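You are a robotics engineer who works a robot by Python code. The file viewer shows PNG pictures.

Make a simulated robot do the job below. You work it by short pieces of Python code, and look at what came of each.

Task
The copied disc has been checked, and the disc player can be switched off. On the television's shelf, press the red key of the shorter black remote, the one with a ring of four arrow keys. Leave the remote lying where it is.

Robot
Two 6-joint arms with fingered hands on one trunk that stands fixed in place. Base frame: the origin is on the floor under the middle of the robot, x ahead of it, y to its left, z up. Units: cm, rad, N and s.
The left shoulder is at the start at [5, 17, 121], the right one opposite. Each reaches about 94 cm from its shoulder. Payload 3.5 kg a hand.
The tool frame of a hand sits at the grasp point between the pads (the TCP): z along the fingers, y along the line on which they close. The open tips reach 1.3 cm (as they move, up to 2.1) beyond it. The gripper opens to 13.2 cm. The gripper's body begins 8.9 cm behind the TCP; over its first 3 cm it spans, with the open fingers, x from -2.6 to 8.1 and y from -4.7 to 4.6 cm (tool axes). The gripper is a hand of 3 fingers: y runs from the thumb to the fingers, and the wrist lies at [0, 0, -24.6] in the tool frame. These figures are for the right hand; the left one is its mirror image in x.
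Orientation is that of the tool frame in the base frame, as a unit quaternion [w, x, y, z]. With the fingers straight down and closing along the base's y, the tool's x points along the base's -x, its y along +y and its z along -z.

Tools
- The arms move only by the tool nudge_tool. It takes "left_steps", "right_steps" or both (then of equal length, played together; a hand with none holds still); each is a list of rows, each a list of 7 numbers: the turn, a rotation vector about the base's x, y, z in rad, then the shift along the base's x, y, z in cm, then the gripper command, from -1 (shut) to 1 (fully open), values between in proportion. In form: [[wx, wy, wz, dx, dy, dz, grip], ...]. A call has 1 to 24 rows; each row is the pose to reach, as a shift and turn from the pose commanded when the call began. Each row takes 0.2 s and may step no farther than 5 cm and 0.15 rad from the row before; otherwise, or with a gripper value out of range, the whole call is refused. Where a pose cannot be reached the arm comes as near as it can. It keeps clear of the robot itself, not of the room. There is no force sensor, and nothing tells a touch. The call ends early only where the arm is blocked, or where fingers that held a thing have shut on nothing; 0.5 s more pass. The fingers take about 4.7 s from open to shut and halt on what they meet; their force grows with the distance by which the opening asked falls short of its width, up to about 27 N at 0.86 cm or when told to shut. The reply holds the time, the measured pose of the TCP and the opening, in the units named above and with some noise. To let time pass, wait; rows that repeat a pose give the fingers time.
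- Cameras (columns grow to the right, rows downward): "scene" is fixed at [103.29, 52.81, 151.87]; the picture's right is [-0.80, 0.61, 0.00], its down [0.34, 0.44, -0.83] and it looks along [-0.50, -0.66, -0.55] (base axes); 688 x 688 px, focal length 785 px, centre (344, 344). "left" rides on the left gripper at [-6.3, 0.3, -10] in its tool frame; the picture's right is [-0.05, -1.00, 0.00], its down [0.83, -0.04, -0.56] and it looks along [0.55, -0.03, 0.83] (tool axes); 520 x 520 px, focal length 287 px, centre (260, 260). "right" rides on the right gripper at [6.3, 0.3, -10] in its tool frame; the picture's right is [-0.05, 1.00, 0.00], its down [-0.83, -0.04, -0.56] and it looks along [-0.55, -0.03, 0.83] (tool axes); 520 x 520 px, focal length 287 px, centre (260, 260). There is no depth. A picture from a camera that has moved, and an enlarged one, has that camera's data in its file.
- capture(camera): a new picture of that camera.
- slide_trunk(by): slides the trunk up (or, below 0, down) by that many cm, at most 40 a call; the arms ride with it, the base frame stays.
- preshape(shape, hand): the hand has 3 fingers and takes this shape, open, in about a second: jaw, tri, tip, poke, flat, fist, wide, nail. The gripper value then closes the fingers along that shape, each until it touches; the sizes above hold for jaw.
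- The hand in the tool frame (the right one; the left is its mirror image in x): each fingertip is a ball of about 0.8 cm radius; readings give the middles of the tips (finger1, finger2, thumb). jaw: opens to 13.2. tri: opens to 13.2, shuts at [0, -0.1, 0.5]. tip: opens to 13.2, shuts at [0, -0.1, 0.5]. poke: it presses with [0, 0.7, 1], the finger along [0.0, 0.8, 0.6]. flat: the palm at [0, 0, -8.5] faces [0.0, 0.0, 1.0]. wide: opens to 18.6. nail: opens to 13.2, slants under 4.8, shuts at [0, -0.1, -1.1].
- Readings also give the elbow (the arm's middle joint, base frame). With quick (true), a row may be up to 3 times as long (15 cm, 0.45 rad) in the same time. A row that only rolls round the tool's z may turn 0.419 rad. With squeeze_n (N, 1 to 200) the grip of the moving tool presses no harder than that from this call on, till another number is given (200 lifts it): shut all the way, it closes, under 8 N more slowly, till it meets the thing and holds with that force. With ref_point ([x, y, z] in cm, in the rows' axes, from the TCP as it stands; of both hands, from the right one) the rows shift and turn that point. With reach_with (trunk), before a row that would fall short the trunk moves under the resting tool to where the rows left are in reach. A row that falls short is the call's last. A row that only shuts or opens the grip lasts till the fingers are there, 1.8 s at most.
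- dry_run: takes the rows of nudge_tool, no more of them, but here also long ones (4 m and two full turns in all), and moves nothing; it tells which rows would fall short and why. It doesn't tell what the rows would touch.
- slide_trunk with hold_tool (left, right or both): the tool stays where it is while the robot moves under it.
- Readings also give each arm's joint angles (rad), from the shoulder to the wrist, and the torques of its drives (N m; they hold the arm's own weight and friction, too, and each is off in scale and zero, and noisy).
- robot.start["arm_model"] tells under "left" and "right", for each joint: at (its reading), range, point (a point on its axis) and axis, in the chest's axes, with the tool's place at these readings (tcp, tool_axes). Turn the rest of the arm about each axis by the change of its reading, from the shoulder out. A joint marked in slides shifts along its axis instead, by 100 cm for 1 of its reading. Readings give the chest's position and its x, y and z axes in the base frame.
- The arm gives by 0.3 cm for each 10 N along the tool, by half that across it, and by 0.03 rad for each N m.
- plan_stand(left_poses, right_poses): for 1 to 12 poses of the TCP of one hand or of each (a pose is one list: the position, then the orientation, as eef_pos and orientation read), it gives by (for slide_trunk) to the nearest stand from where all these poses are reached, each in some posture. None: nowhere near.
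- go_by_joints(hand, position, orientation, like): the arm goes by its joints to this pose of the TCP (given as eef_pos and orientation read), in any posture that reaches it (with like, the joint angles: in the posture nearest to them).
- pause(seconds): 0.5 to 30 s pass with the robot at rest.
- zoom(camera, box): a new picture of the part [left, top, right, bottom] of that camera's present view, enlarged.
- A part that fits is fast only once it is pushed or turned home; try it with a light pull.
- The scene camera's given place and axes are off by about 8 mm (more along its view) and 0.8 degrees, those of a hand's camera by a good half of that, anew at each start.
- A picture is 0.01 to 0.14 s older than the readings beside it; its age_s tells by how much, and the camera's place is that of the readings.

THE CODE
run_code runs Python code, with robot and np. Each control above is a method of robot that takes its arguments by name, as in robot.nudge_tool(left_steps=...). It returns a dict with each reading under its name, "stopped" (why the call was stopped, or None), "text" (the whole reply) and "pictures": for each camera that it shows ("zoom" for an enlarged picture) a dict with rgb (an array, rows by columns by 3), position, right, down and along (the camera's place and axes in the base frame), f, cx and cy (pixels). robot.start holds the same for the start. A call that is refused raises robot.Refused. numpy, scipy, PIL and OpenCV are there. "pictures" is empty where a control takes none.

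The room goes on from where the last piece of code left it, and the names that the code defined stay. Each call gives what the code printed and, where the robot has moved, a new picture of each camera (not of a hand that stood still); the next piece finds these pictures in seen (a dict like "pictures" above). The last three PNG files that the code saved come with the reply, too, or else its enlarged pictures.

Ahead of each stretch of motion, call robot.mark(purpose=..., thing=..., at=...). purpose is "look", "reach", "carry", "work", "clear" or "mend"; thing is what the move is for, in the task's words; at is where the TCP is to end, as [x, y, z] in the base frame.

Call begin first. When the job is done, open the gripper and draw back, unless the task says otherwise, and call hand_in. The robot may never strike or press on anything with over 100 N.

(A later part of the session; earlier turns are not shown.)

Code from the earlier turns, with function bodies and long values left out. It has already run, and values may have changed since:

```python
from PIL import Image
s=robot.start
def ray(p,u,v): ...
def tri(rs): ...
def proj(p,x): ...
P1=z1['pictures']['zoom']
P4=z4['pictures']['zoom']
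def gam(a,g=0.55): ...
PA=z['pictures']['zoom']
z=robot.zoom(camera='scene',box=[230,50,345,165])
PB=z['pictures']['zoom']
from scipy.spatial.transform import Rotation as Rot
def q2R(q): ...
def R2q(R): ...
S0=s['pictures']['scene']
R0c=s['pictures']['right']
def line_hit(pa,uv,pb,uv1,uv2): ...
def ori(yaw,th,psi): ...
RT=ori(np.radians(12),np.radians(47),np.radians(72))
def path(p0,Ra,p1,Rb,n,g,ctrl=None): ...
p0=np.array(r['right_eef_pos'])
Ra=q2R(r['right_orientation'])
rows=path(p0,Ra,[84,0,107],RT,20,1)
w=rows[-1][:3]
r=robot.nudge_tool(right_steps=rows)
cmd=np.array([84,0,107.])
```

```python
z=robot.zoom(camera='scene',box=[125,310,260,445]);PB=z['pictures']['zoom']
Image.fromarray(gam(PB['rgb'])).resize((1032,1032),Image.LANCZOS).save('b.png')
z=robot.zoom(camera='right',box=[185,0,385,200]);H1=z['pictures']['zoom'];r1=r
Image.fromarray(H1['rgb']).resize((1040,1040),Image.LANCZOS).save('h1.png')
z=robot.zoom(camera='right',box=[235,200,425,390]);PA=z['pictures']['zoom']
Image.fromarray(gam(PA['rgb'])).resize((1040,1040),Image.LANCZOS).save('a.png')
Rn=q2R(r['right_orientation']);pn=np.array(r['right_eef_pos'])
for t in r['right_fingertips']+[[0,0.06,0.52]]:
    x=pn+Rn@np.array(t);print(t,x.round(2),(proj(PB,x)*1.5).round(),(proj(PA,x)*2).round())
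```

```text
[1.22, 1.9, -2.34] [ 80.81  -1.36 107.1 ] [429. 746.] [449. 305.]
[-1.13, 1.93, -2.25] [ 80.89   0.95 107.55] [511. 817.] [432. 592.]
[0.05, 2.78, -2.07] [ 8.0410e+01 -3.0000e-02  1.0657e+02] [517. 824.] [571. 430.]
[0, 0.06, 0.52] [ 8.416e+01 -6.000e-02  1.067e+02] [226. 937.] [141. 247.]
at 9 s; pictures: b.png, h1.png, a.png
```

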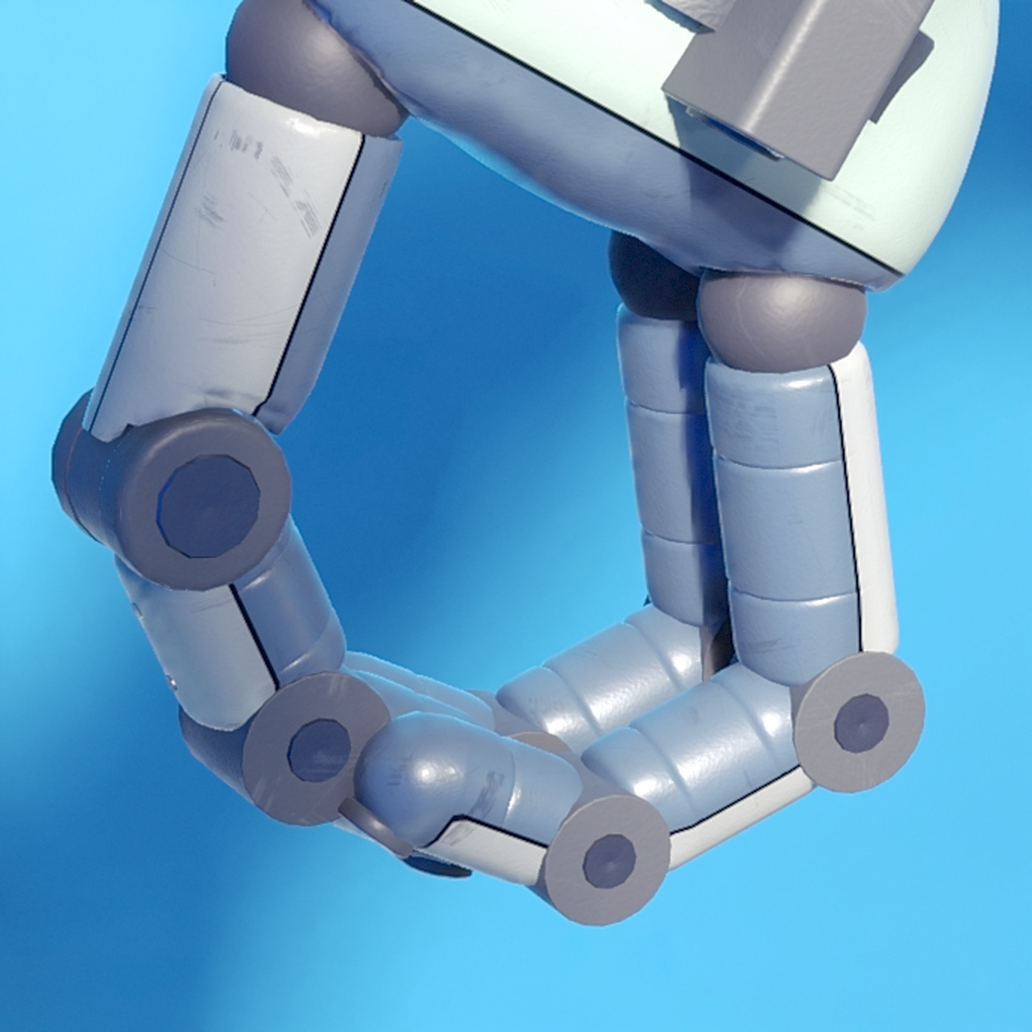

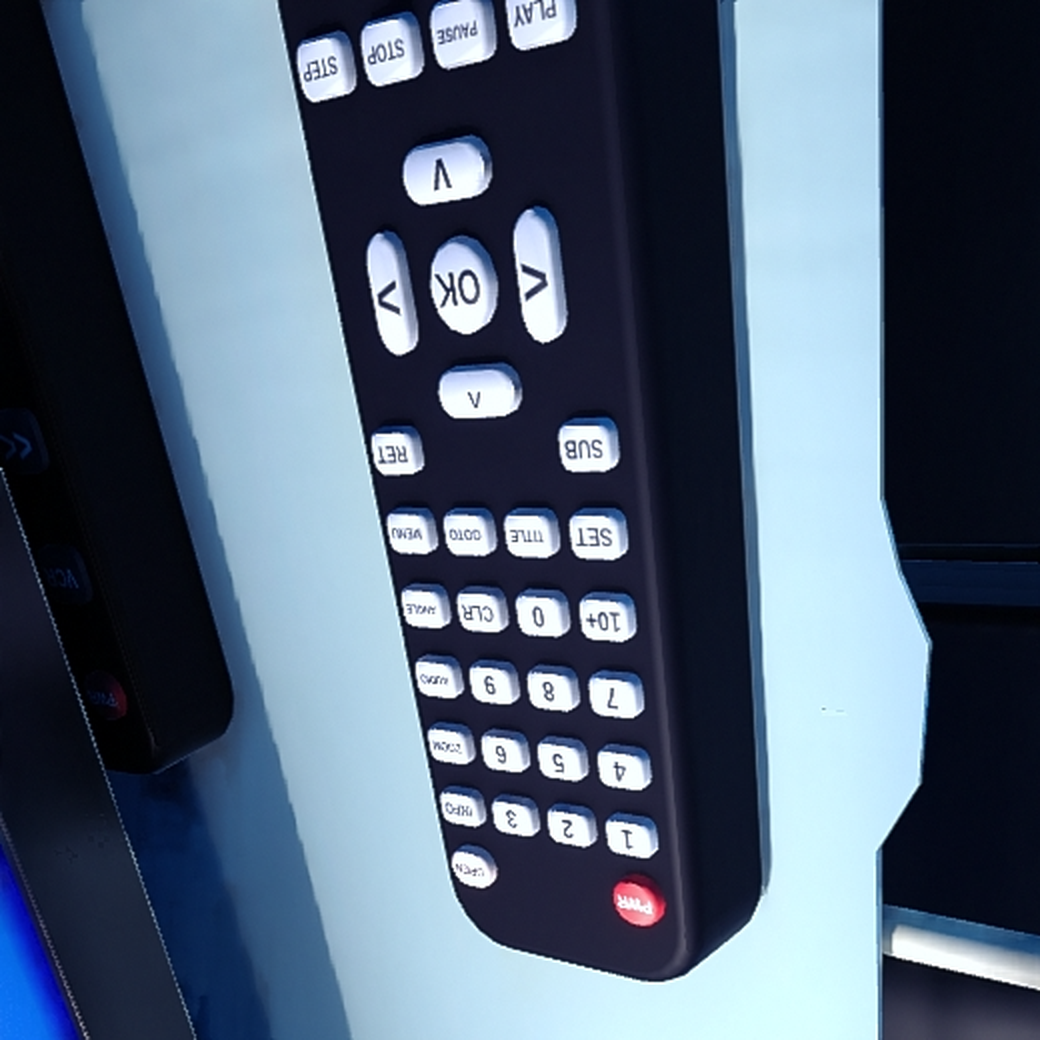

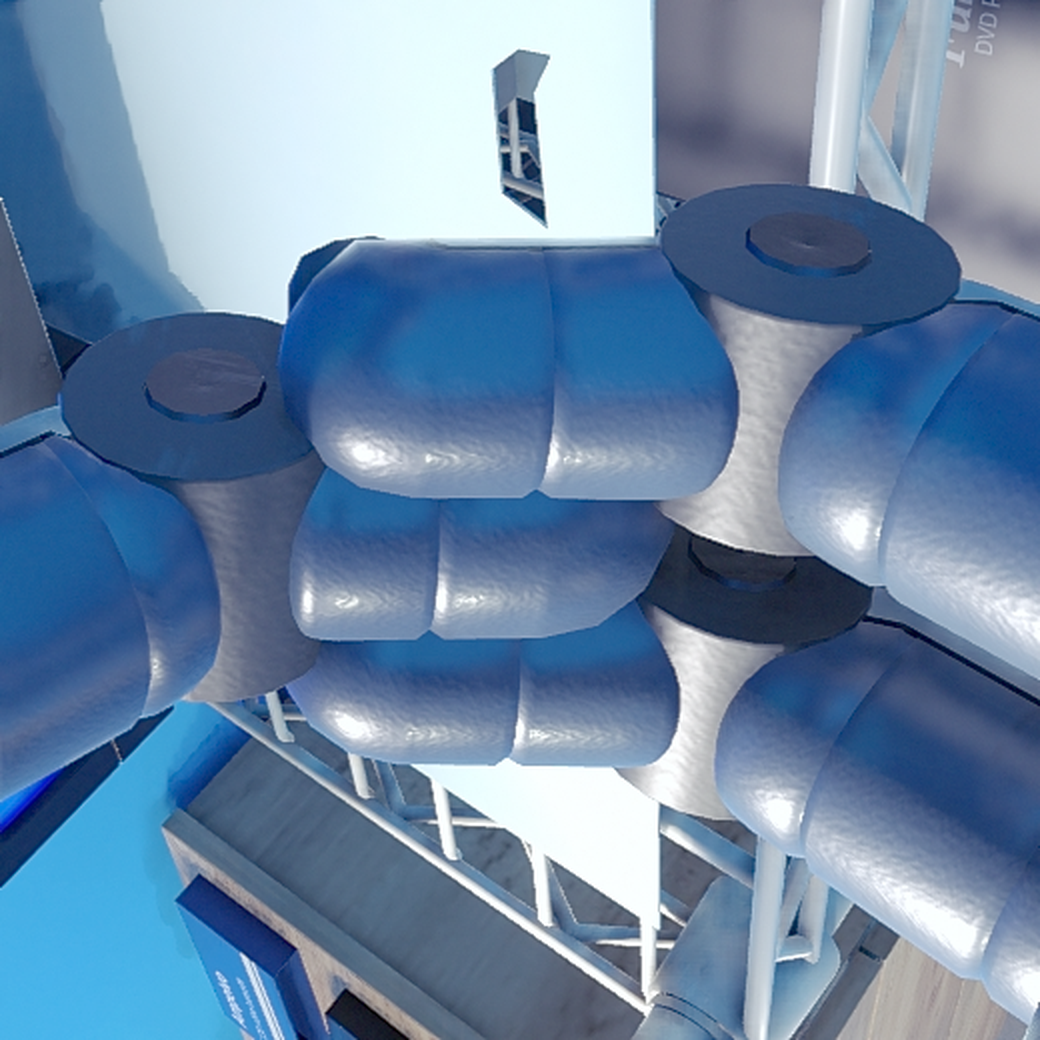

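```python
import cv2
from scipy import ndimage as ndi
def blobs(p,thr=110):
    m=p['rgb'].max(2)>thr
    m=ndi.binary_fill_holes(ndi.binary_closing(m,iterations=1))&m|m
    lab,n=ndi.label(m);out=[]
    for i in range(1,n+1):
        ys,xs=np.nonzero(lab==i)
        if 150<len(xs)<2500:
            h=cv2.convexHull(np.c_[xs,ys].astype(np.float32));M=cv2.moments(h)
            out.append((M['m10']/M['m00']+.5,M['m01']/M['m00']+.5))
    return np.array(out)
keys={'pwr':[(470,458),(820,392),(639,901)],'open':[(333,526),(778,535),(474,867)],'1':[(452,432),(755,394),(632,836)],
'2':[(407,453),(741,444),(572,826)],'3':[(362,476),(727,490),(515,816)],'info':[(316,497),(714,537),(463,807)],
'7':[(418,380),(626,398),(616,694)],'9':[(328,423),(602,494),(494,682)],'sub':[(369,306),(433,403),(589,445)],'ret':[(236,368),(403,545),(398,451)],
'ok':[(276,295),(307,479),(464,285)],'step':[(177,270),(153,551),(326,66)],'stop':[(221,250),(160,507),(392,49)]}
B=[blobs(P1),blobs(P4),blobs(H1)];sc=[1,2,2]
obs={}
for k,v in keys.items():
    obs[k]=[]
    for j in range(3):
        g=np.array(v[j])/sc[j];d=np.linalg.norm(B[j]-g,axis=1)
        obs[k].append(B[j][d.argmin()] if d.min()<3 else g)
        if d.min()>=3:print('miss',k,j)
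for k in keys:
    print(k,tri([ray(P4,*obs[k][1]),ray(H1,*obs[k][2])]),tri([ray(P1,*obs[k][0]),ray(H1,*obs[k][2])]))
```

```text
pwr (array([ 85.37508586,  -0.8430972 , 101.45732027]), [0.37229383609210615, 0.372293836092131]) (array([89.53274888,  1.93569974, 97.67748301]), [0.6229903701127825, 0.6229903701127846])
open (array([ 84.78309978,  -2.56358656, 104.08560271]), [0.31981249240595433, 0.3198124924059473]) (array([92.72384981,  1.94797827, 97.61002181]), [0.6369528429867567, 0.6369528429867216])
1 (array([ 85.50399022,  -1.55085114, 101.29922143]), [0.4383085894579428, 0.43830858945794343]) (array([89.52411409,  0.94794098, 97.65119163]), [0.6285731783112882, 0.6285731783113021])
2 (array([ 85.56528555,  -1.98546988, 102.03782073]), [0.4308934254020897, 0.43089342540209064]) (array([90.58791042,  0.96293972, 97.63422755]), [0.6386097726775043, 0.6386097726775188])
3 (array([ 85.48741925,  -2.4396269 , 102.82566457]), [0.4158656246116877, 0.41586562461169463]) (array([91.65556293,  0.97916422, 97.62351846]), [0.6411975981136248, 0.6411975981136027])
info (array([ 84.87147235,  -3.13974735, 104.00205003]), [0.40826339176181975, 0.40826339176182275]) (array([92.72372024,  0.99253435, 97.60970448]), [0.6454932790875219, 0.6454932790875365])
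7 (array([ 86.4552299 ,  -2.58787258, 100.34303682]), [0.5591285593516119, 0.5591285593516072]) (array([89.52586397, -0.93712775, 97.6486261 ]), [0.6450923028310686, 0.6450923028310753])
9 (array([ 87.31450336,  -2.99514571, 101.1758376 ]), [0.5817553130729292, 0.5817553130729376]) (array([91.65558304, -0.91202629, 97.61310785]), [0.6592464839988778, 0.659246483998874])
sub (array([89.03121224, -4.0596756 , 97.74569932]), [0.6542888377681839, 0.6542888377681806]) (array([89.52542528, -3.75614737, 97.63711211]), [0.6782600332177122, 0.6782600332176929])
ret (array([94.56590856, -3.3030254 , 95.65074085]), [0.665708076997792, 0.6657080769978025]) (array([92.72768263, -3.71944772, 97.59265278]), [0.696453019120169, 0.6964530191201507])
ok (array([92.54781654, -5.17610977, 95.90503933]), [0.6280388273210242, 0.6280388273210146]) (array([91.13263801, -5.40928557, 97.58432473]), [0.6984854973883564, 0.698485497388355])
step (array([95.41185392, -7.31465231, 94.87875663]), [0.5449560057736316, 0.5449560057736316]) (array([92.74789225, -7.57855576, 97.53863844]), [0.7256535050417945, 0.7256535050418044])
stop (array([93.77267178, -7.37911016, 95.28922166]), [0.570870706988994, 0.5708707069890196]) (array([91.6783004 , -7.575255  , 97.55892149]), [0.7259434473039807, 0.7259434473039845])
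at 9 s; pictures: none, as the robot has not moved
```

```python
tgt=np.array([87.3,0.8,104.2])
robot.mark(purpose='reach',thing='red key of the shorter black remote',at=tgt.tolist())
r=robot.nudge_tool(right_steps=path(cmd,RT,tgt,RT,5,1),squeeze_n=1);cmd=tgt
def show(r):
    for k in ['stopped','time_s','right_eef_pos','right_orientation','right_grip_width','right_fingertips','right_joint angles','right_joint torques']:print(k,r[k])
show(r)
```

```text
stopped None
time_s 10.5
right_eef_pos [87.16, 0.82, 104.31]
right_orientation [0.344, -0.612, 0.683, -0.201]
right_grip_width 0.01
right_fingertips [[1.22, 1.9, -2.34], [-1.13, 1.93, -2.25], [0.05, 2.78, -2.07]]
right_joint angles [-0.215, 1.574, 0.0, 0.241, -0.01, -0.756, -2.813]
right_joint torques [0.03, 16.1, 0.1, 0.78, 0.0, 0.69, -0.14]
at 10 s; pictures: scene, right
```

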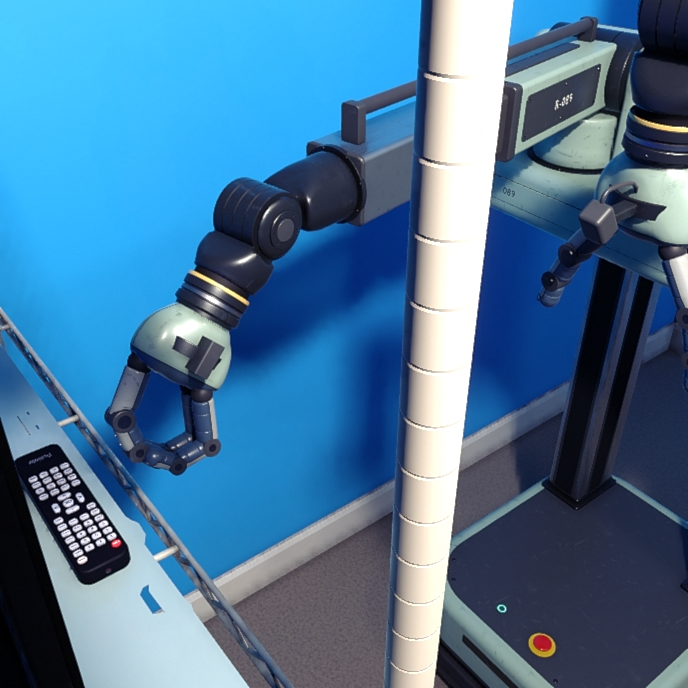

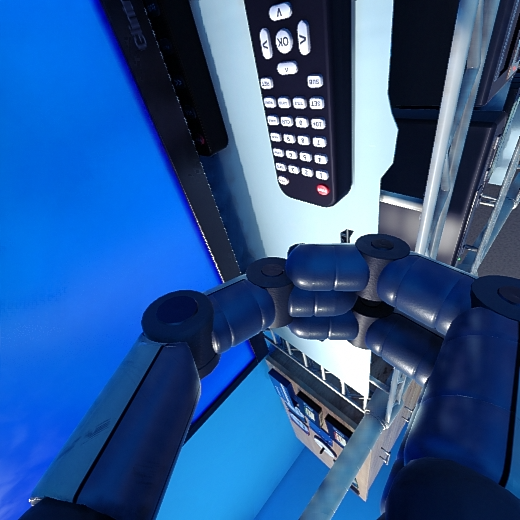

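```python
z=robot.zoom(camera='right',box=[190,0,410,220]);H2=z['pictures']['zoom'];r2=r
z=robot.zoom(camera='scene',box=[100,355,235,490]);PB2=z['pictures']['zoom']
robot.mark(purpose='mend',thing='poking finger of the right hand',at=cmd.tolist())
r=robot.preshape(shape='poke',hand='right');show(r)
```

```text
stopped None
time_s 11.4
right_eef_pos [87.16, 0.82, 104.31]
right_orientation [0.344, -0.612, 0.683, -0.201]
right_grip_width 0.01
right_fingertips [[1.22, 1.9, -2.34], [-1.13, 1.93, -2.25], [0.05, 2.78, -2.07]]
right_joint angles [-0.215, 1.574, 0.0, 0.241, -0.01, -0.756, -2.813]
right_joint torques [-0.24, 15.82, 0.41, 0.74, -0.03, 0.68, -0.17]
at 11 s; pictures: scene, 032_zoom.png, 033_zoom.png
```

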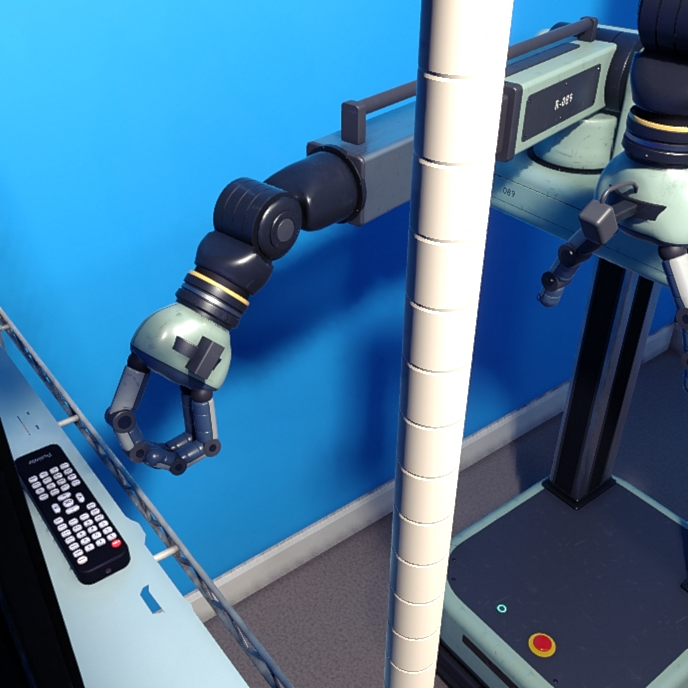

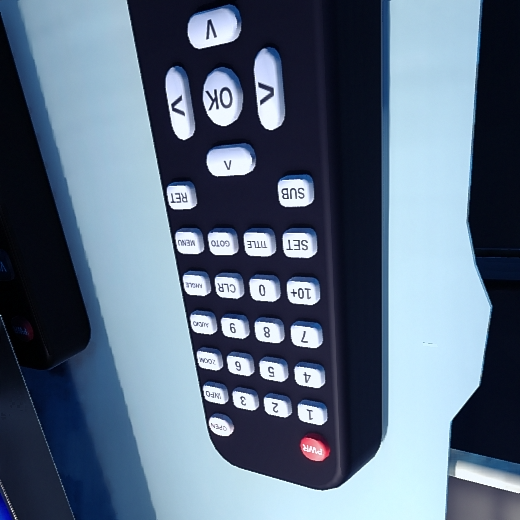

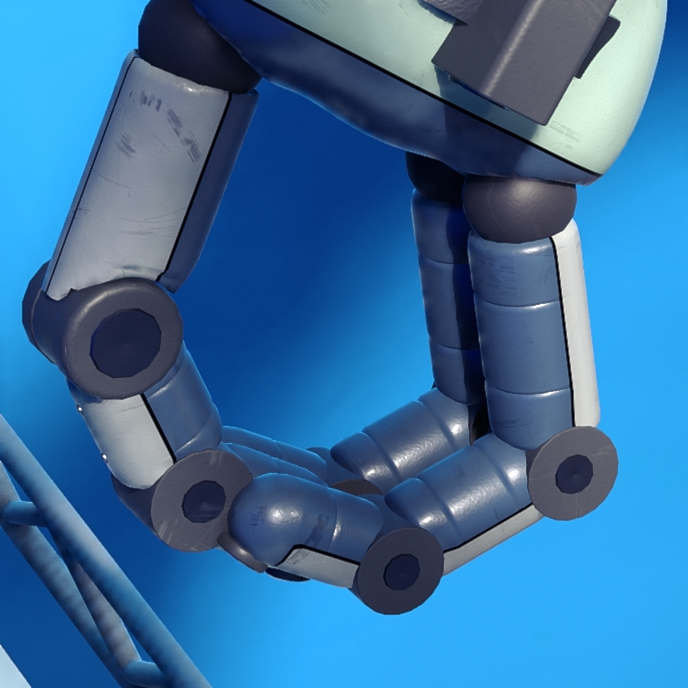

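```python
r=robot.preshape(shape='flat',hand='right');show(r)
z=robot.zoom(camera='scene',box=[85,365,235,515]);PB3=z['pictures']['zoom'];r3=r
Image.fromarray(gam(PB3['rgb'])).resize((1032,1032),Image.LANCZOS).save('b.png')
z=robot.zoom(camera='right',box=[140,110,440,410]);PA3=z['pictures']['zoom']
Image.fromarray(gam(PA3['rgb'])).resize((1040,1040),Image.LANCZOS).save('a.png')
```

```text
stopped None
time_s 12.3
right_eef_pos [87.16, 0.82, 104.31]
right_orientation [0.344, -0.612, 0.683, -0.201]
right_grip_width 12.64
right_fingertips [[1.2, 0.96, 1.09], [-1.2, 1.06, 1.17], [0.03, 1.94, 0.08]]
right_joint angles [-0.215, 1.574, 0.0, 0.241, -0.01, -0.756, -2.813]
right_joint torques [-0.16, 16.14, -0.14, 0.24, 0.0, 0.69, -0.17]
at 12 s; pictures: scene, right, b.png, a.png
```

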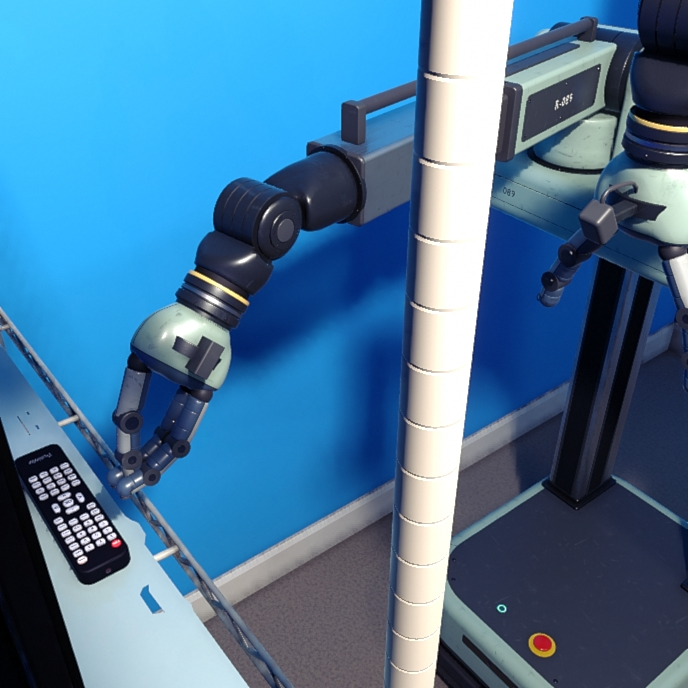

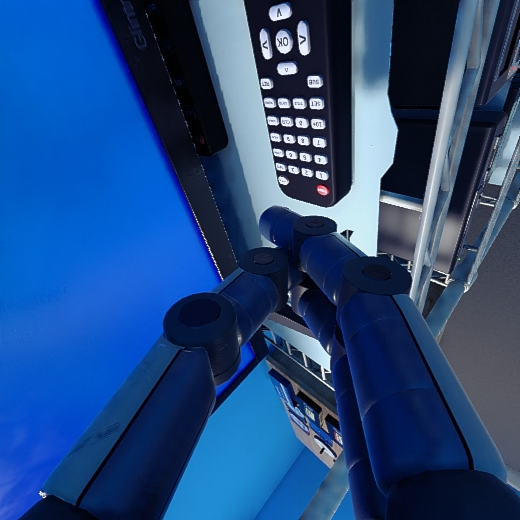

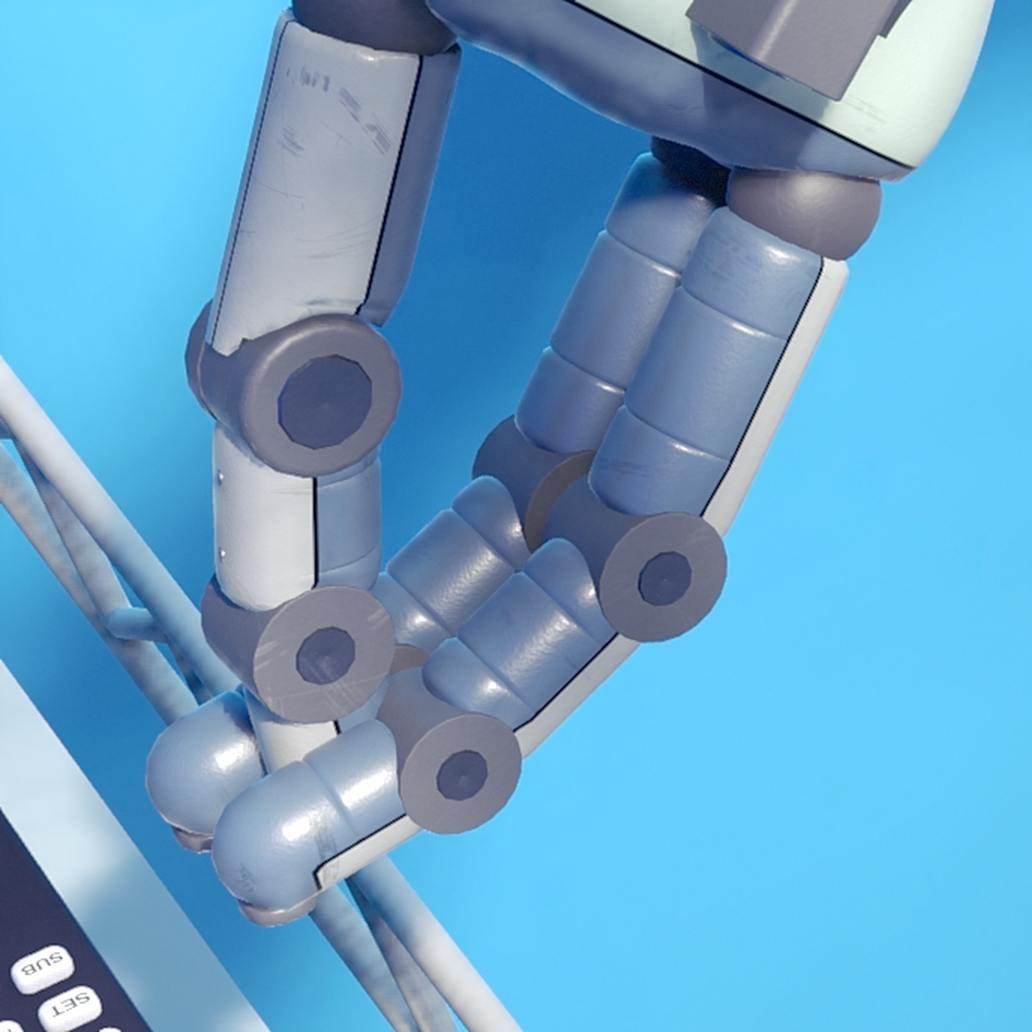

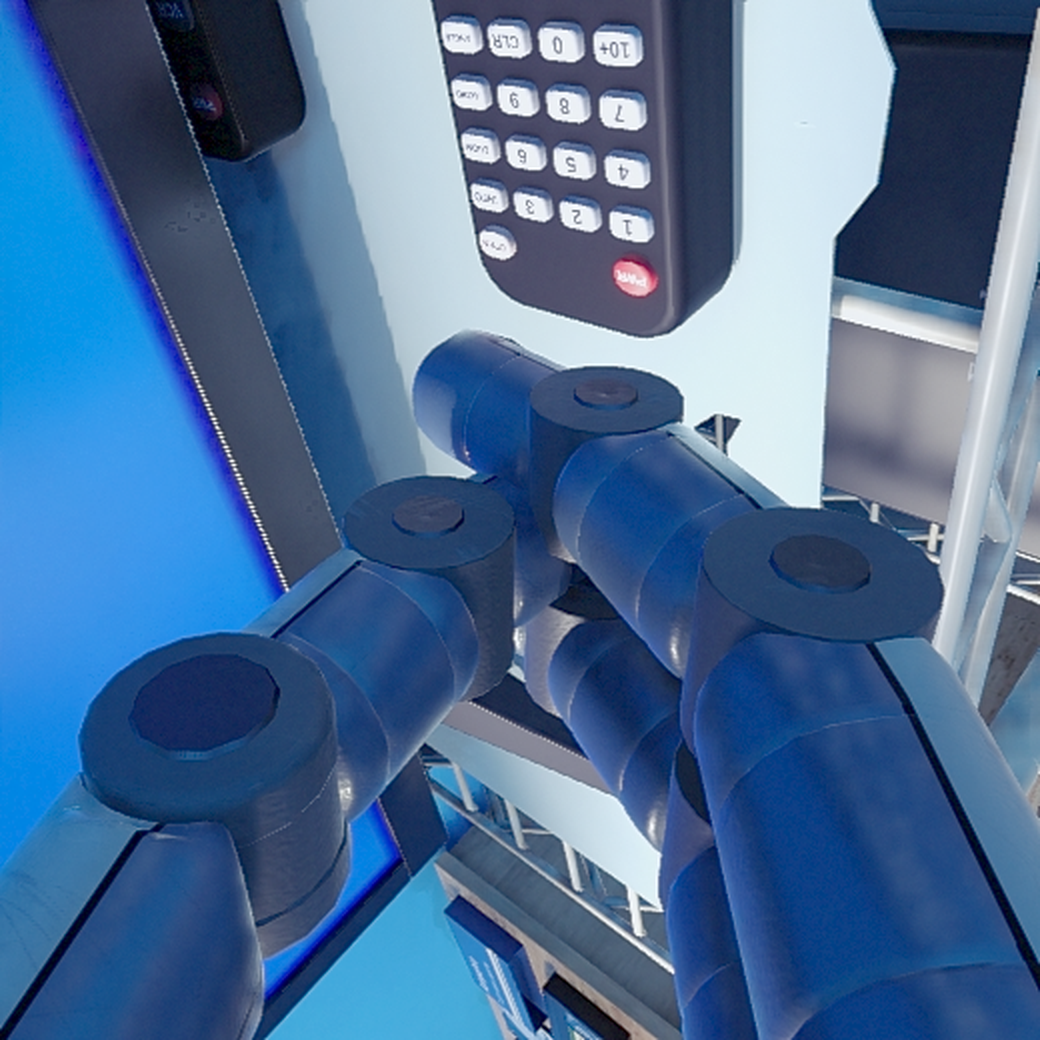

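```python
r=robot.pause(seconds=1.0);show(r)
z=robot.zoom(camera='scene',box=[85,365,235,515]);PB4=z['pictures']['zoom'];r4=r
Image.fromarray(gam(PB4['rgb'])).resize((1032,1032),Image.LANCZOS).save('b.png')
z=robot.zoom(camera='right',box=[140,110,440,410]);PA4=z['pictures']['zoom']
Image.fromarray(gam(PA4['rgb'])).resize((1040,1040),Image.LANCZOS).save('a.png')
```

```text
stopped None
time_s 13.3
right_eef_pos [87.16, 0.82, 104.31]
right_orientation [0.344, -0.612, 0.683, -0.201]
right_grip_width 0.0
right_fingertips [[1.19, 1.17, 1.42], [-1.17, 1.14, 1.44], [0.0, 1.77, 0.09]]
right_joint angles [-0.215, 1.574, 0.0, 0.241, -0.01, -0.756, -2.813]
right_joint torques [-0.21, 15.83, 0.11, 0.86, -0.1, 0.73, -0.1]
at 13 s; pictures: scene, right, b.png, a.png
```

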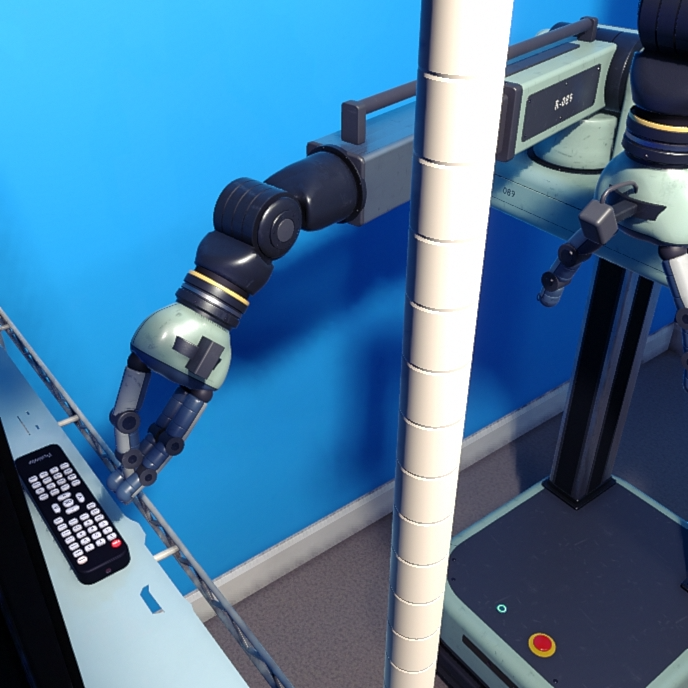

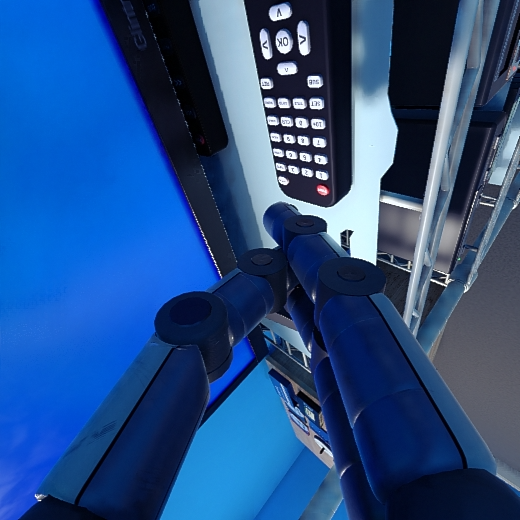

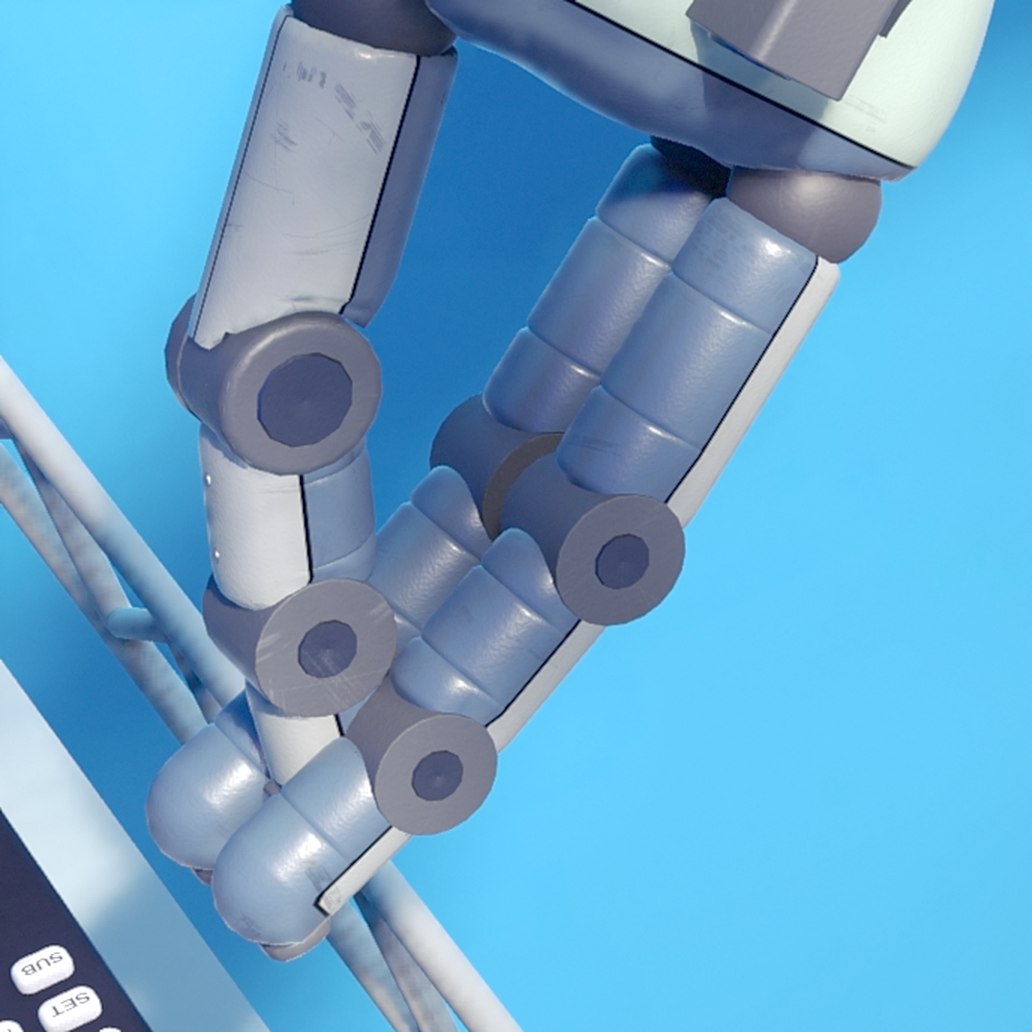

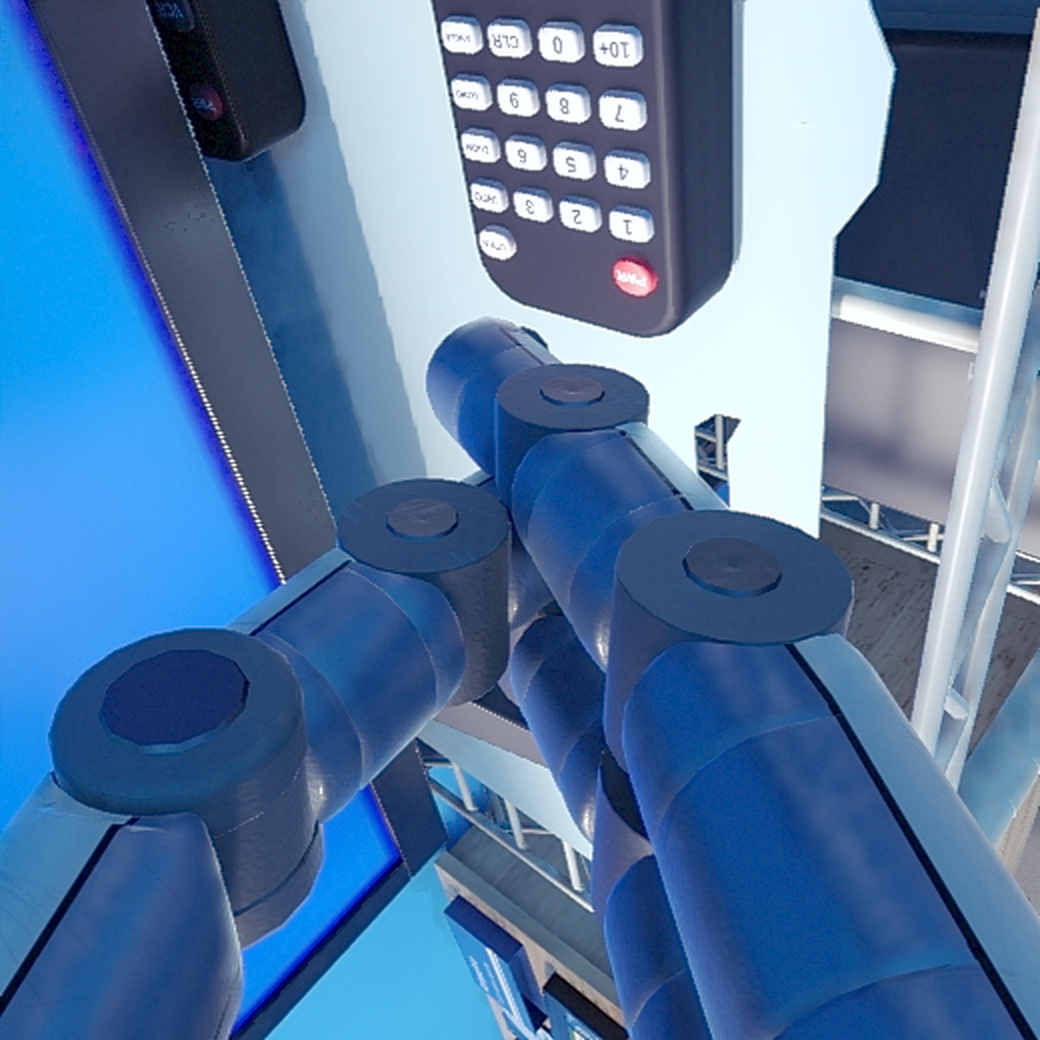

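```python
from scipy.optimize import least_squares
k2={'pwr':(315,448),'open':(221,426),'1':(312,412),'2':(278,405),'3':(246,399),'info':(215,393),'7':(307,335),'9':(235,326),'sub':(295,190),'ret':(181,195),'ok':(223,96)}
B2=blobs(H2);obs2={}
for k,g in k2.items():
    d=np.linalg.norm(B2-np.array(g),axis=1)
    if d.min()<3: obs2[k]=B2[d.argmin()]
    else: print('miss',k)
def fitball(p,c,rad,a0,a1,w=4):
    im=ndi.gaussian_filter(p['rgb'].astype(float),(0.7,0.7,0));pts=[]
    for a in np.radians(np.linspace(a0,a1,30)):
        rr=np.arange(rad-w,rad+w,0.1);xs=c[0]+rr*np.cos(a);ys=c[1]+rr*np.sin(a)
        v=np.stack([ndi.map_coordinates(im[...,k],[ys-.5,xs-.5],order=3) for k in range(3)],1)
        g=np.linalg.norm(np.gradient(v,axis=0),axis=1);i=g.argmax();pts.append((xs[i],ys[i]))
    D=np.array([ray(p,*q)[1] for q in pts])
    f=lambda x:(np.arccos(np.clip(D@ray(p,x[0],x[1])[1],-1,1))-x[2]/p['f'])*p['f']
    o=least_squares(f,[c[0],c[1],rad],loss='soft_l1',f_scale=0.4)
    return o.x[:2],o.x[2]/p['f'],np.abs(o.fun).mean()
b_f2=fitball(PB4,(278/1.5,880/1.5),64/1.5,100,175);b_f1=fitball(PB4,(209/1.5,806/1.5),62/1.5,110,225);a_f1=fitball(PA4,(244,189),30.5,160,290)
print(b_f2,b_f1,a_f1)
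print(0.8/np.sin(b_f1[1]),0.8/np.sin(a_f1[1]))
def pose(r): return np.array(r['right_eef_pos']),q2R(r['right_orientation'])
def camcorr(p,e):
    M=np.c_[p['right'],p['down'],p['along']];M2=M@Rot.from_rotvec(e[3:]).as_matrix()
    q=dict(p);q['position']=p['position']+M@e[:3];q['right'],q['down'],q['along']=M2.T;return q
names=list(keys)
def tipw(r,i):
    p,R=pose(r);return p+R@np.array(r['right_fingertips'][i])
handviews=[(P4,{k:obs[k][1] for k in names}),(H1,{k:obs[k][2] for k in names}),(H2,obs2)]
scene_tips=[(PB4,tipw(r4,0),b_f1[0],.06),(PB4,tipw(r4,1),(278/1.5,880/1.5),.08),(PB2,tipw(r2,1),(277,520),.1),(PB,tipw(r1,1),(428/1.5,782/1.5),.1),
 (S0,tipw(s,1),(307,171),.2),(S0,tipw(s,0),(325,166),.2),(S0,tipw(s,2),(241,129),.2)]
hand_tips=[(PA4,tipw(r4,0),a_f1[0],.04),(PA,tipw(r1,0),(405/2,370/2),.08),(R0c,tipw(s,2),(85,264),.15),(R0c,tipw(s,0),(435,225),.15),(R0c,tipw(s,1),(420,271),.15)]
def perp(p,x,uv):
    return (proj(p,x)-np.array(uv))/p['f']*((x-p['position'])@p['along'])
def solve():
    nv=len(handviews)
    def res(x):
        eh,es=x[:6],x[6:12];zk=x[12];K=x[13:13+2*len(names)].reshape(-1,2);ev=x[13+2*len(names):].reshape(-1,6)
        out=[eh/np.array([.4,.4,.6,.008,.008,.008]),es/np.array([.8,.8,1.3,.014,.014,.014]),(ev/np.array([.04,.04,.04,.0015,.0015,.0015])).ravel()]
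        ps=camcorr(P1,es);hv=[(camcorr(p,eh+e),o) for (p,o),e in zip(handviews,ev)]
        for k,xy in zip(names,K):
            X=np.r_[xy,zk];out.append(perp(ps,X,obs[k][0])/.015)
            for p,o in hv:
                if k in o: out.append(perp(p,X,o[k])/.015)
        for p,X,uv,sg in scene_tips: out.append(perp(camcorr(p,es),X,uv)/sg)
        for p,X,uv,sg in hand_tips: out.append(perp(camcorr(p,eh),X,uv)/sg)
        return np.concatenate(out)
    K0=np.array([tri([ray(P1,*obs[k][0]),ray(H1,*obs[k][2])])[0][:2] for k in names])
    o=least_squares(res,np.r_[np.zeros(12),97.6,K0.ravel(),np.zeros(6*nv)],x_scale='jac')
    C=np.linalg.inv(o.jac.T@o.jac);sd=np.sqrt(np.diag(C))
    print('cost',2*o.cost,len(o.fun)-len(o.x));print('eh',o.x[:6].round(4),'es',o.x[6:12].round(4))
    print('key',o.x[[13,14,12]].round(3),sd[[13,14,12]].round(3));print(o.fun[-2*(len(scene_tips)+len(hand_tips)):].round(1))
    print(dict(zip(names,o.x[13:13+2*len(names)].reshape(-1,2).round(2).tolist())))
    return o.x
X=solve();print(tipw(r4,0))
```

```text
(array([182.98326691, 588.47304885]), np.float64(0.010605731109122793), np.float64(0.2069238633080352)) (array([142.34062803, 537.71514032]), np.float64(0.011292890371889724), np.float64(0.3101281581894661)) (array([245.13217718, 191.94118415]), np.float64(0.06360851713696083), np.float64(0.19169430855163913))
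70.84253701433175 12.585417224819277
cost 26.018823767722733 97
eh [ 0.1673 -0.2903 -0.2401  0.0126  0.0057 -0.0036] es [ 1.8370e-01 -1.8100e-02  2.0069e+00 -9.2000e-03  6.0000e-03 -1.9000e-03]
key [88.954  1.756 97.024] [0.042 0.05  0.046]
[-0.2 -0.3  0.1  0.1  0.2  0.3 -0.5 -0.6 -0.3  0.3  0.2  0.1  0.3  0.4
 -0.1 -0.2 -0.1  0.4  0.8  0.   0.3 -0.4 -0.1  0.3]
{'pwr': [88.95, 1.76], 'open': [92.06, 1.7], '1': [88.93, 0.76], '2': [89.97, 0.76], '3': [91.01, 0.77], 'info': [92.05, 0.76], '7': [88.92, -1.12], '9': [91.0, -1.12], 'sub': [88.9, -3.93], 'ret': [92.02, -3.94], 'ok': [90.45, -5.59], 'step': [92.0, -7.74], 'stop': [90.96, -7.73]}
[8.73436744e+01 6.72090581e-02 1.02260373e+02]
at 13 s; pictures: none, as the robot has not moved
```

```python
d=np.array([88.95,1.95,99.1])-tipw(r,0);tgt=cmd+d
robot.mark(purpose='reach',thing='red key of the shorter black remote',at=tgt.round(2).tolist())
r=robot.nudge_tool(right_steps=path(cmd,RT,tgt,RT,6,1),squeeze_n=200);cmd=tgt;show(r);r5=r
print(tipw(r,0),tipw(r,1),tipw(r,2))
z=robot.zoom(camera='scene',box=[65,470,180,585]);PB5=z['pictures']['zoom']
Image.fromarray(gam(PB5['rgb'],.7)).resize((1032,1032),Image.LANCZOS).save('b.png')
z=robot.zoom(camera='right',box=[240,150,360,270]);PA5=z['pictures']['zoom']
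Image.fromarray(gam(PA5['rgb'])).resize((1040,1040),Image.LANCZOS).save('a.png')
z=robot.zoom(camera='right',box=[170,0,410,240]);H3=z['pictures']['zoom']
Image.fromarray(H3['rgb']).save('h3.png')
```

```text
stopped None
time_s 15.2
right_eef_pos [88.78, 2.66, 101.27]
right_orientation [0.344, -0.613, 0.682, -0.2]
right_grip_width 0.0
right_fingertips [[1.2, 1.7, 1.53], [-1.22, 1.32, 1.28], [0.03, 2.09, 0.04]]
right_joint angles [-0.237, 1.529, 0.0, 0.262, -0.035, -0.71, -2.779]
right_joint torques [-0.35, 16.24, -0.23, -0.76, -0.21, 0.68, -0.11]
[88.6722462   2.00397482 98.77421954] [88.78583792  4.261188   99.75165784] [87.34720951  2.98747247 99.78323398]
at 15 s; pictures: scene, right, b.png, a.png, h3.png
```

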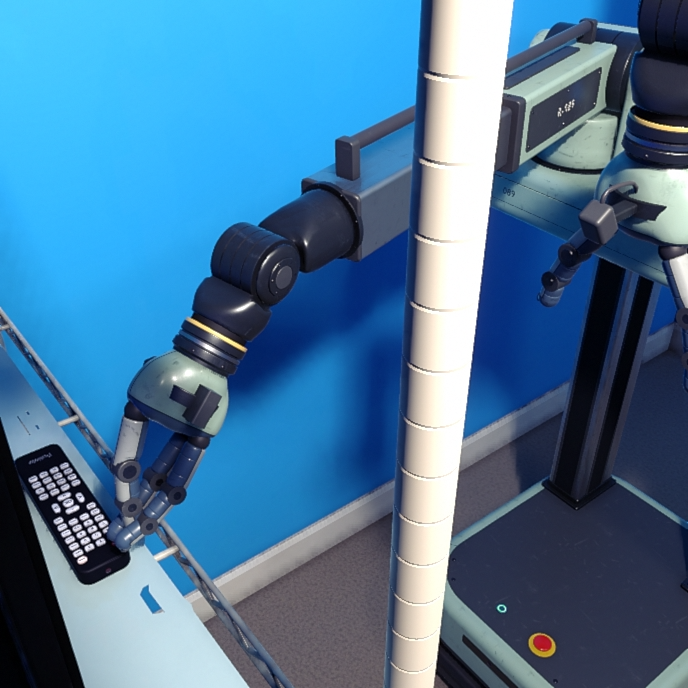

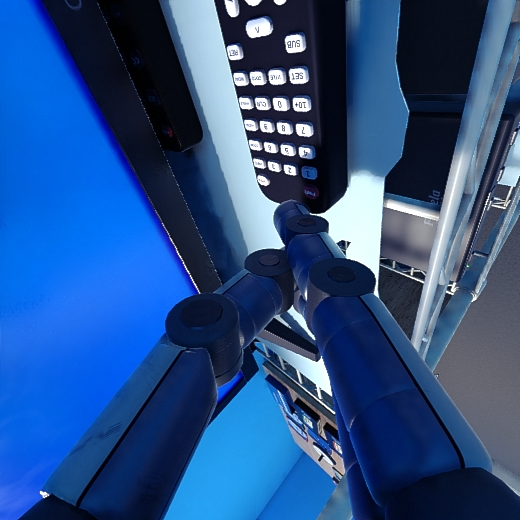

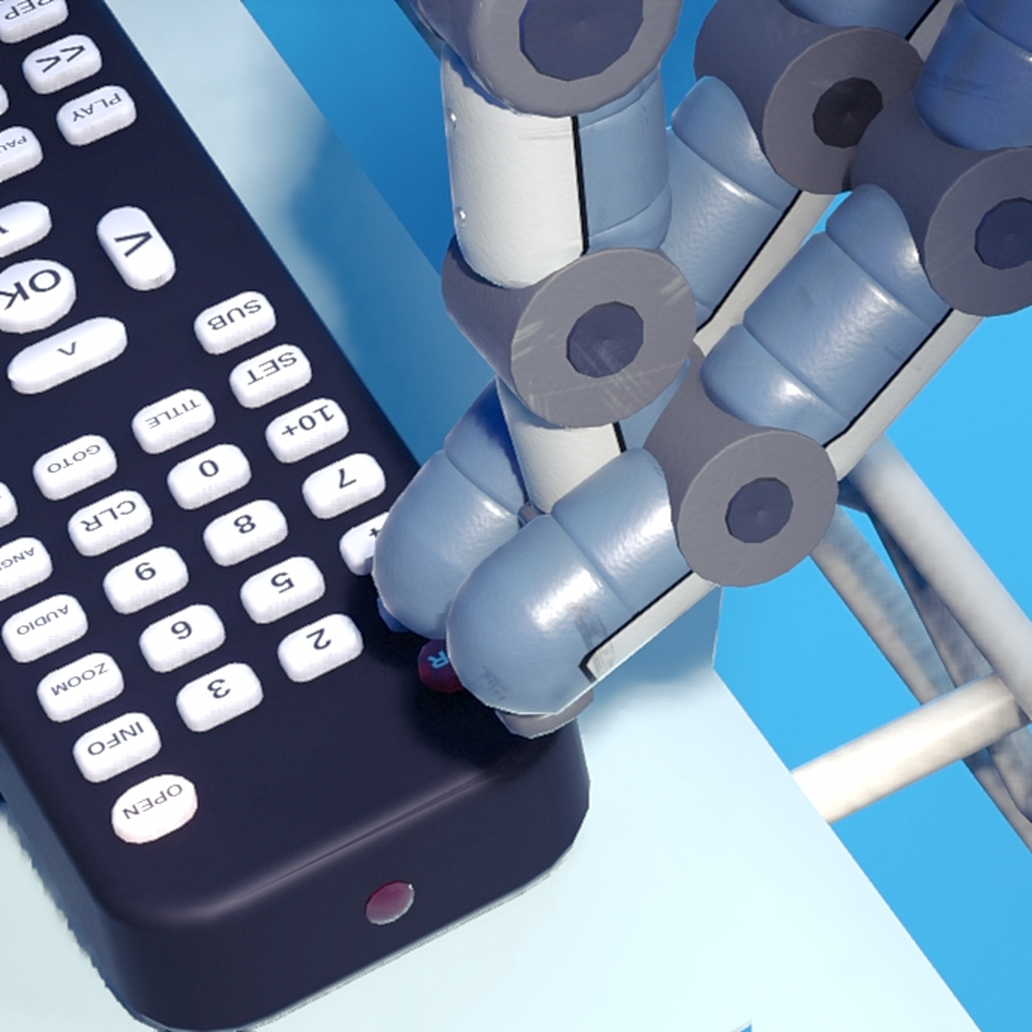

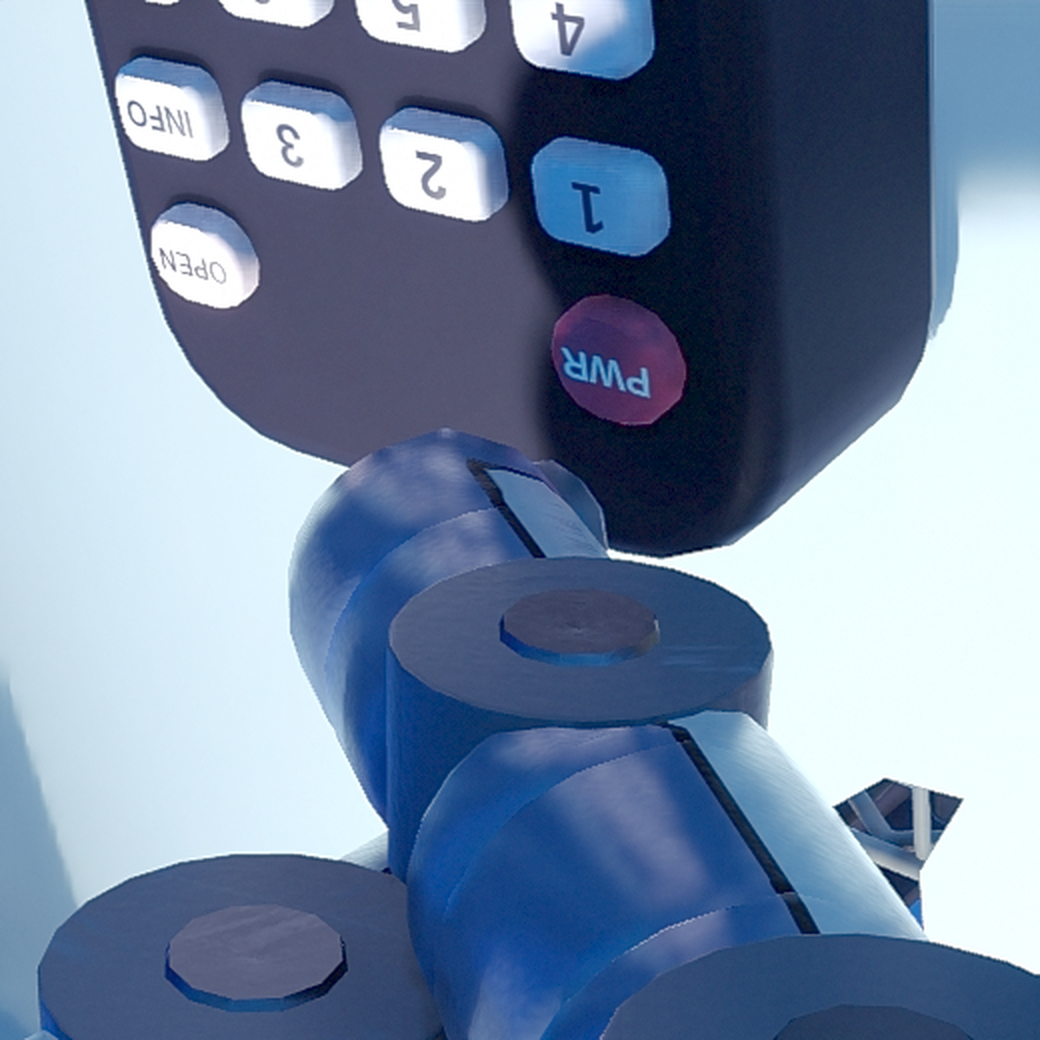

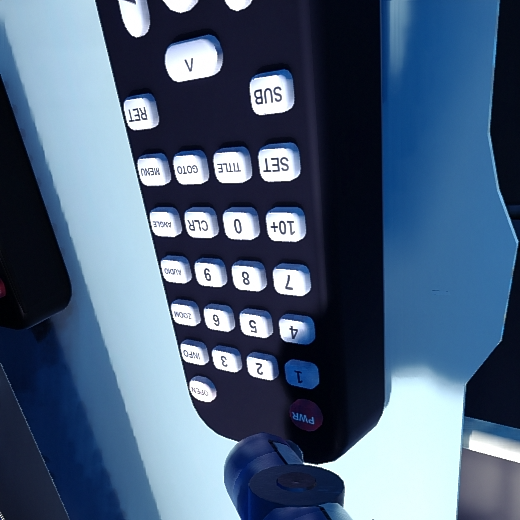

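```python
r=robot.pause(seconds=0.5);show(r);r6=r
z=robot.zoom(camera='scene',box=[65,470,180,585]);PB6=z['pictures']['zoom']
z=robot.zoom(camera='right',box=[240,150,360,270]);PA6=z['pictures']['zoom']
k3={'open':(203,389),'2':(263,366),'3':(227,359),'info':(194,352),'7':(292,280),'9':(210,273),'sub':(272,92),'ret':(142,112)}
B3=blobs(H3);obs3={}
for k,g in k3.items():
    d=np.linalg.norm(B3-np.array(g),axis=1)
    if d.min()<3: obs3[k]=B3[d.argmin()]
    else: print('miss',k)
handviews.append((H3,obs3))
b6=fitball(PB6,(455/1.5,556/1.5),82/1.5,110,215);a6=fitball(PA6,(225,295),80,170,290,w=7)
print(b6,a6)
scene_tips.append((PB6,tipw(r6,0),b6[0],.05));hand_tips.append((PA6,tipw(r6,0),a6[0],.04))
X=solve()
ca=camcorr(PA6,X[:6]+X[-6:]);cb=camcorr(PB6,X[6:12])
ft=tri([ray(ca,*a6[0]),ray(cb,*b6[0])]);print('finger seen',ft,'read',tipw(r6,0))
kt=tri([ray(ca,606/2,372/2),ray(camcorr(P1,X[6:12]),469.5,456)]);print('key top',kt)
from PIL import ImageDraw
im=Image.fromarray(gam(PA6['rgb'])).resize((1040,1040),Image.LANCZOS);dr=ImageDraw.Draw(im)
for h in [0,.8,1.0,ft[0][2]-kt[0][2]]:
    u,v=proj(ca,ft[0]-[0,0,h])*2;dr.ellipse([u-4,v-4,u+4,v+4],fill='lime')
im.save('a.png')
```

```text
stopped None
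time_s 15.7
right_eef_pos [88.8, 2.67, 101.28]
right_orientation [0.344, -0.612, 0.683, -0.201]
right_grip_width 12.61
right_fingertips [[1.19, 1.45, 1.44], [-1.24, 1.44, 1.44], [0.03, 2.09, 0.04]]
right_joint angles [-0.237, 1.529, 0.0, 0.262, -0.035, -0.71, -2.779]
right_joint torques [-0.11, 16.8, 0.23, -0.64, -0.08, 0.72, -0.07]
(array([307.0234137 , 366.50451477]), np.float64(0.010920961899449954), np.float64(1.8640937008870382)) (array([213.98881677, 289.17260719]), np.float64(0.05688215477283767), np.float64(3.157633912671447))
cost 54.13544169029019 117
eh [ 0.0995 -0.2446 -0.2822  0.0131  0.0061 -0.0026] es [ 1.6070e-01  2.1020e-01  2.3219e+00 -6.2000e-03  5.2000e-03  4.0000e-04]
key [88.928  1.707 97.138] [0.031 0.038 0.036]
[-0.   1.1  0.2  1.1  0.4  1.  -0.2 -0.2 -0.2  0.2  0.4 -0.1  0.4  0.5
 -1.7 -2.5  1.3 -1.1  0.6 -0.2  1.4 -0.2  0.5 -0.7  0.2 -0.  -1.7  1.8]
{'pwr': [88.93, 1.71], 'open': [92.02, 1.65], '1': [88.9, 0.71], '2': [89.94, 0.71], '3': [90.98, 0.72], 'info': [92.01, 0.71], '7': [88.89, -1.16], '9': [90.96, -1.17], 'sub': [88.86, -3.98], 'ret': [91.98, -3.98], 'ok': [90.41, -5.63], 'step': [91.95, -7.78], 'stop': [90.91, -7.77]}
finger seen (array([88.80884442,  1.98595701, 98.87766512]), [0.05564253130703, 0.055642531306972824]) read [88.80259422  1.96771687 99.0219053 ]
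key top (array([88.92732397,  1.69270469, 97.24712799]), [0.0018754757541839546, 0.001875475754181632])
at 16 s; pictures: scene, right, a.png
```

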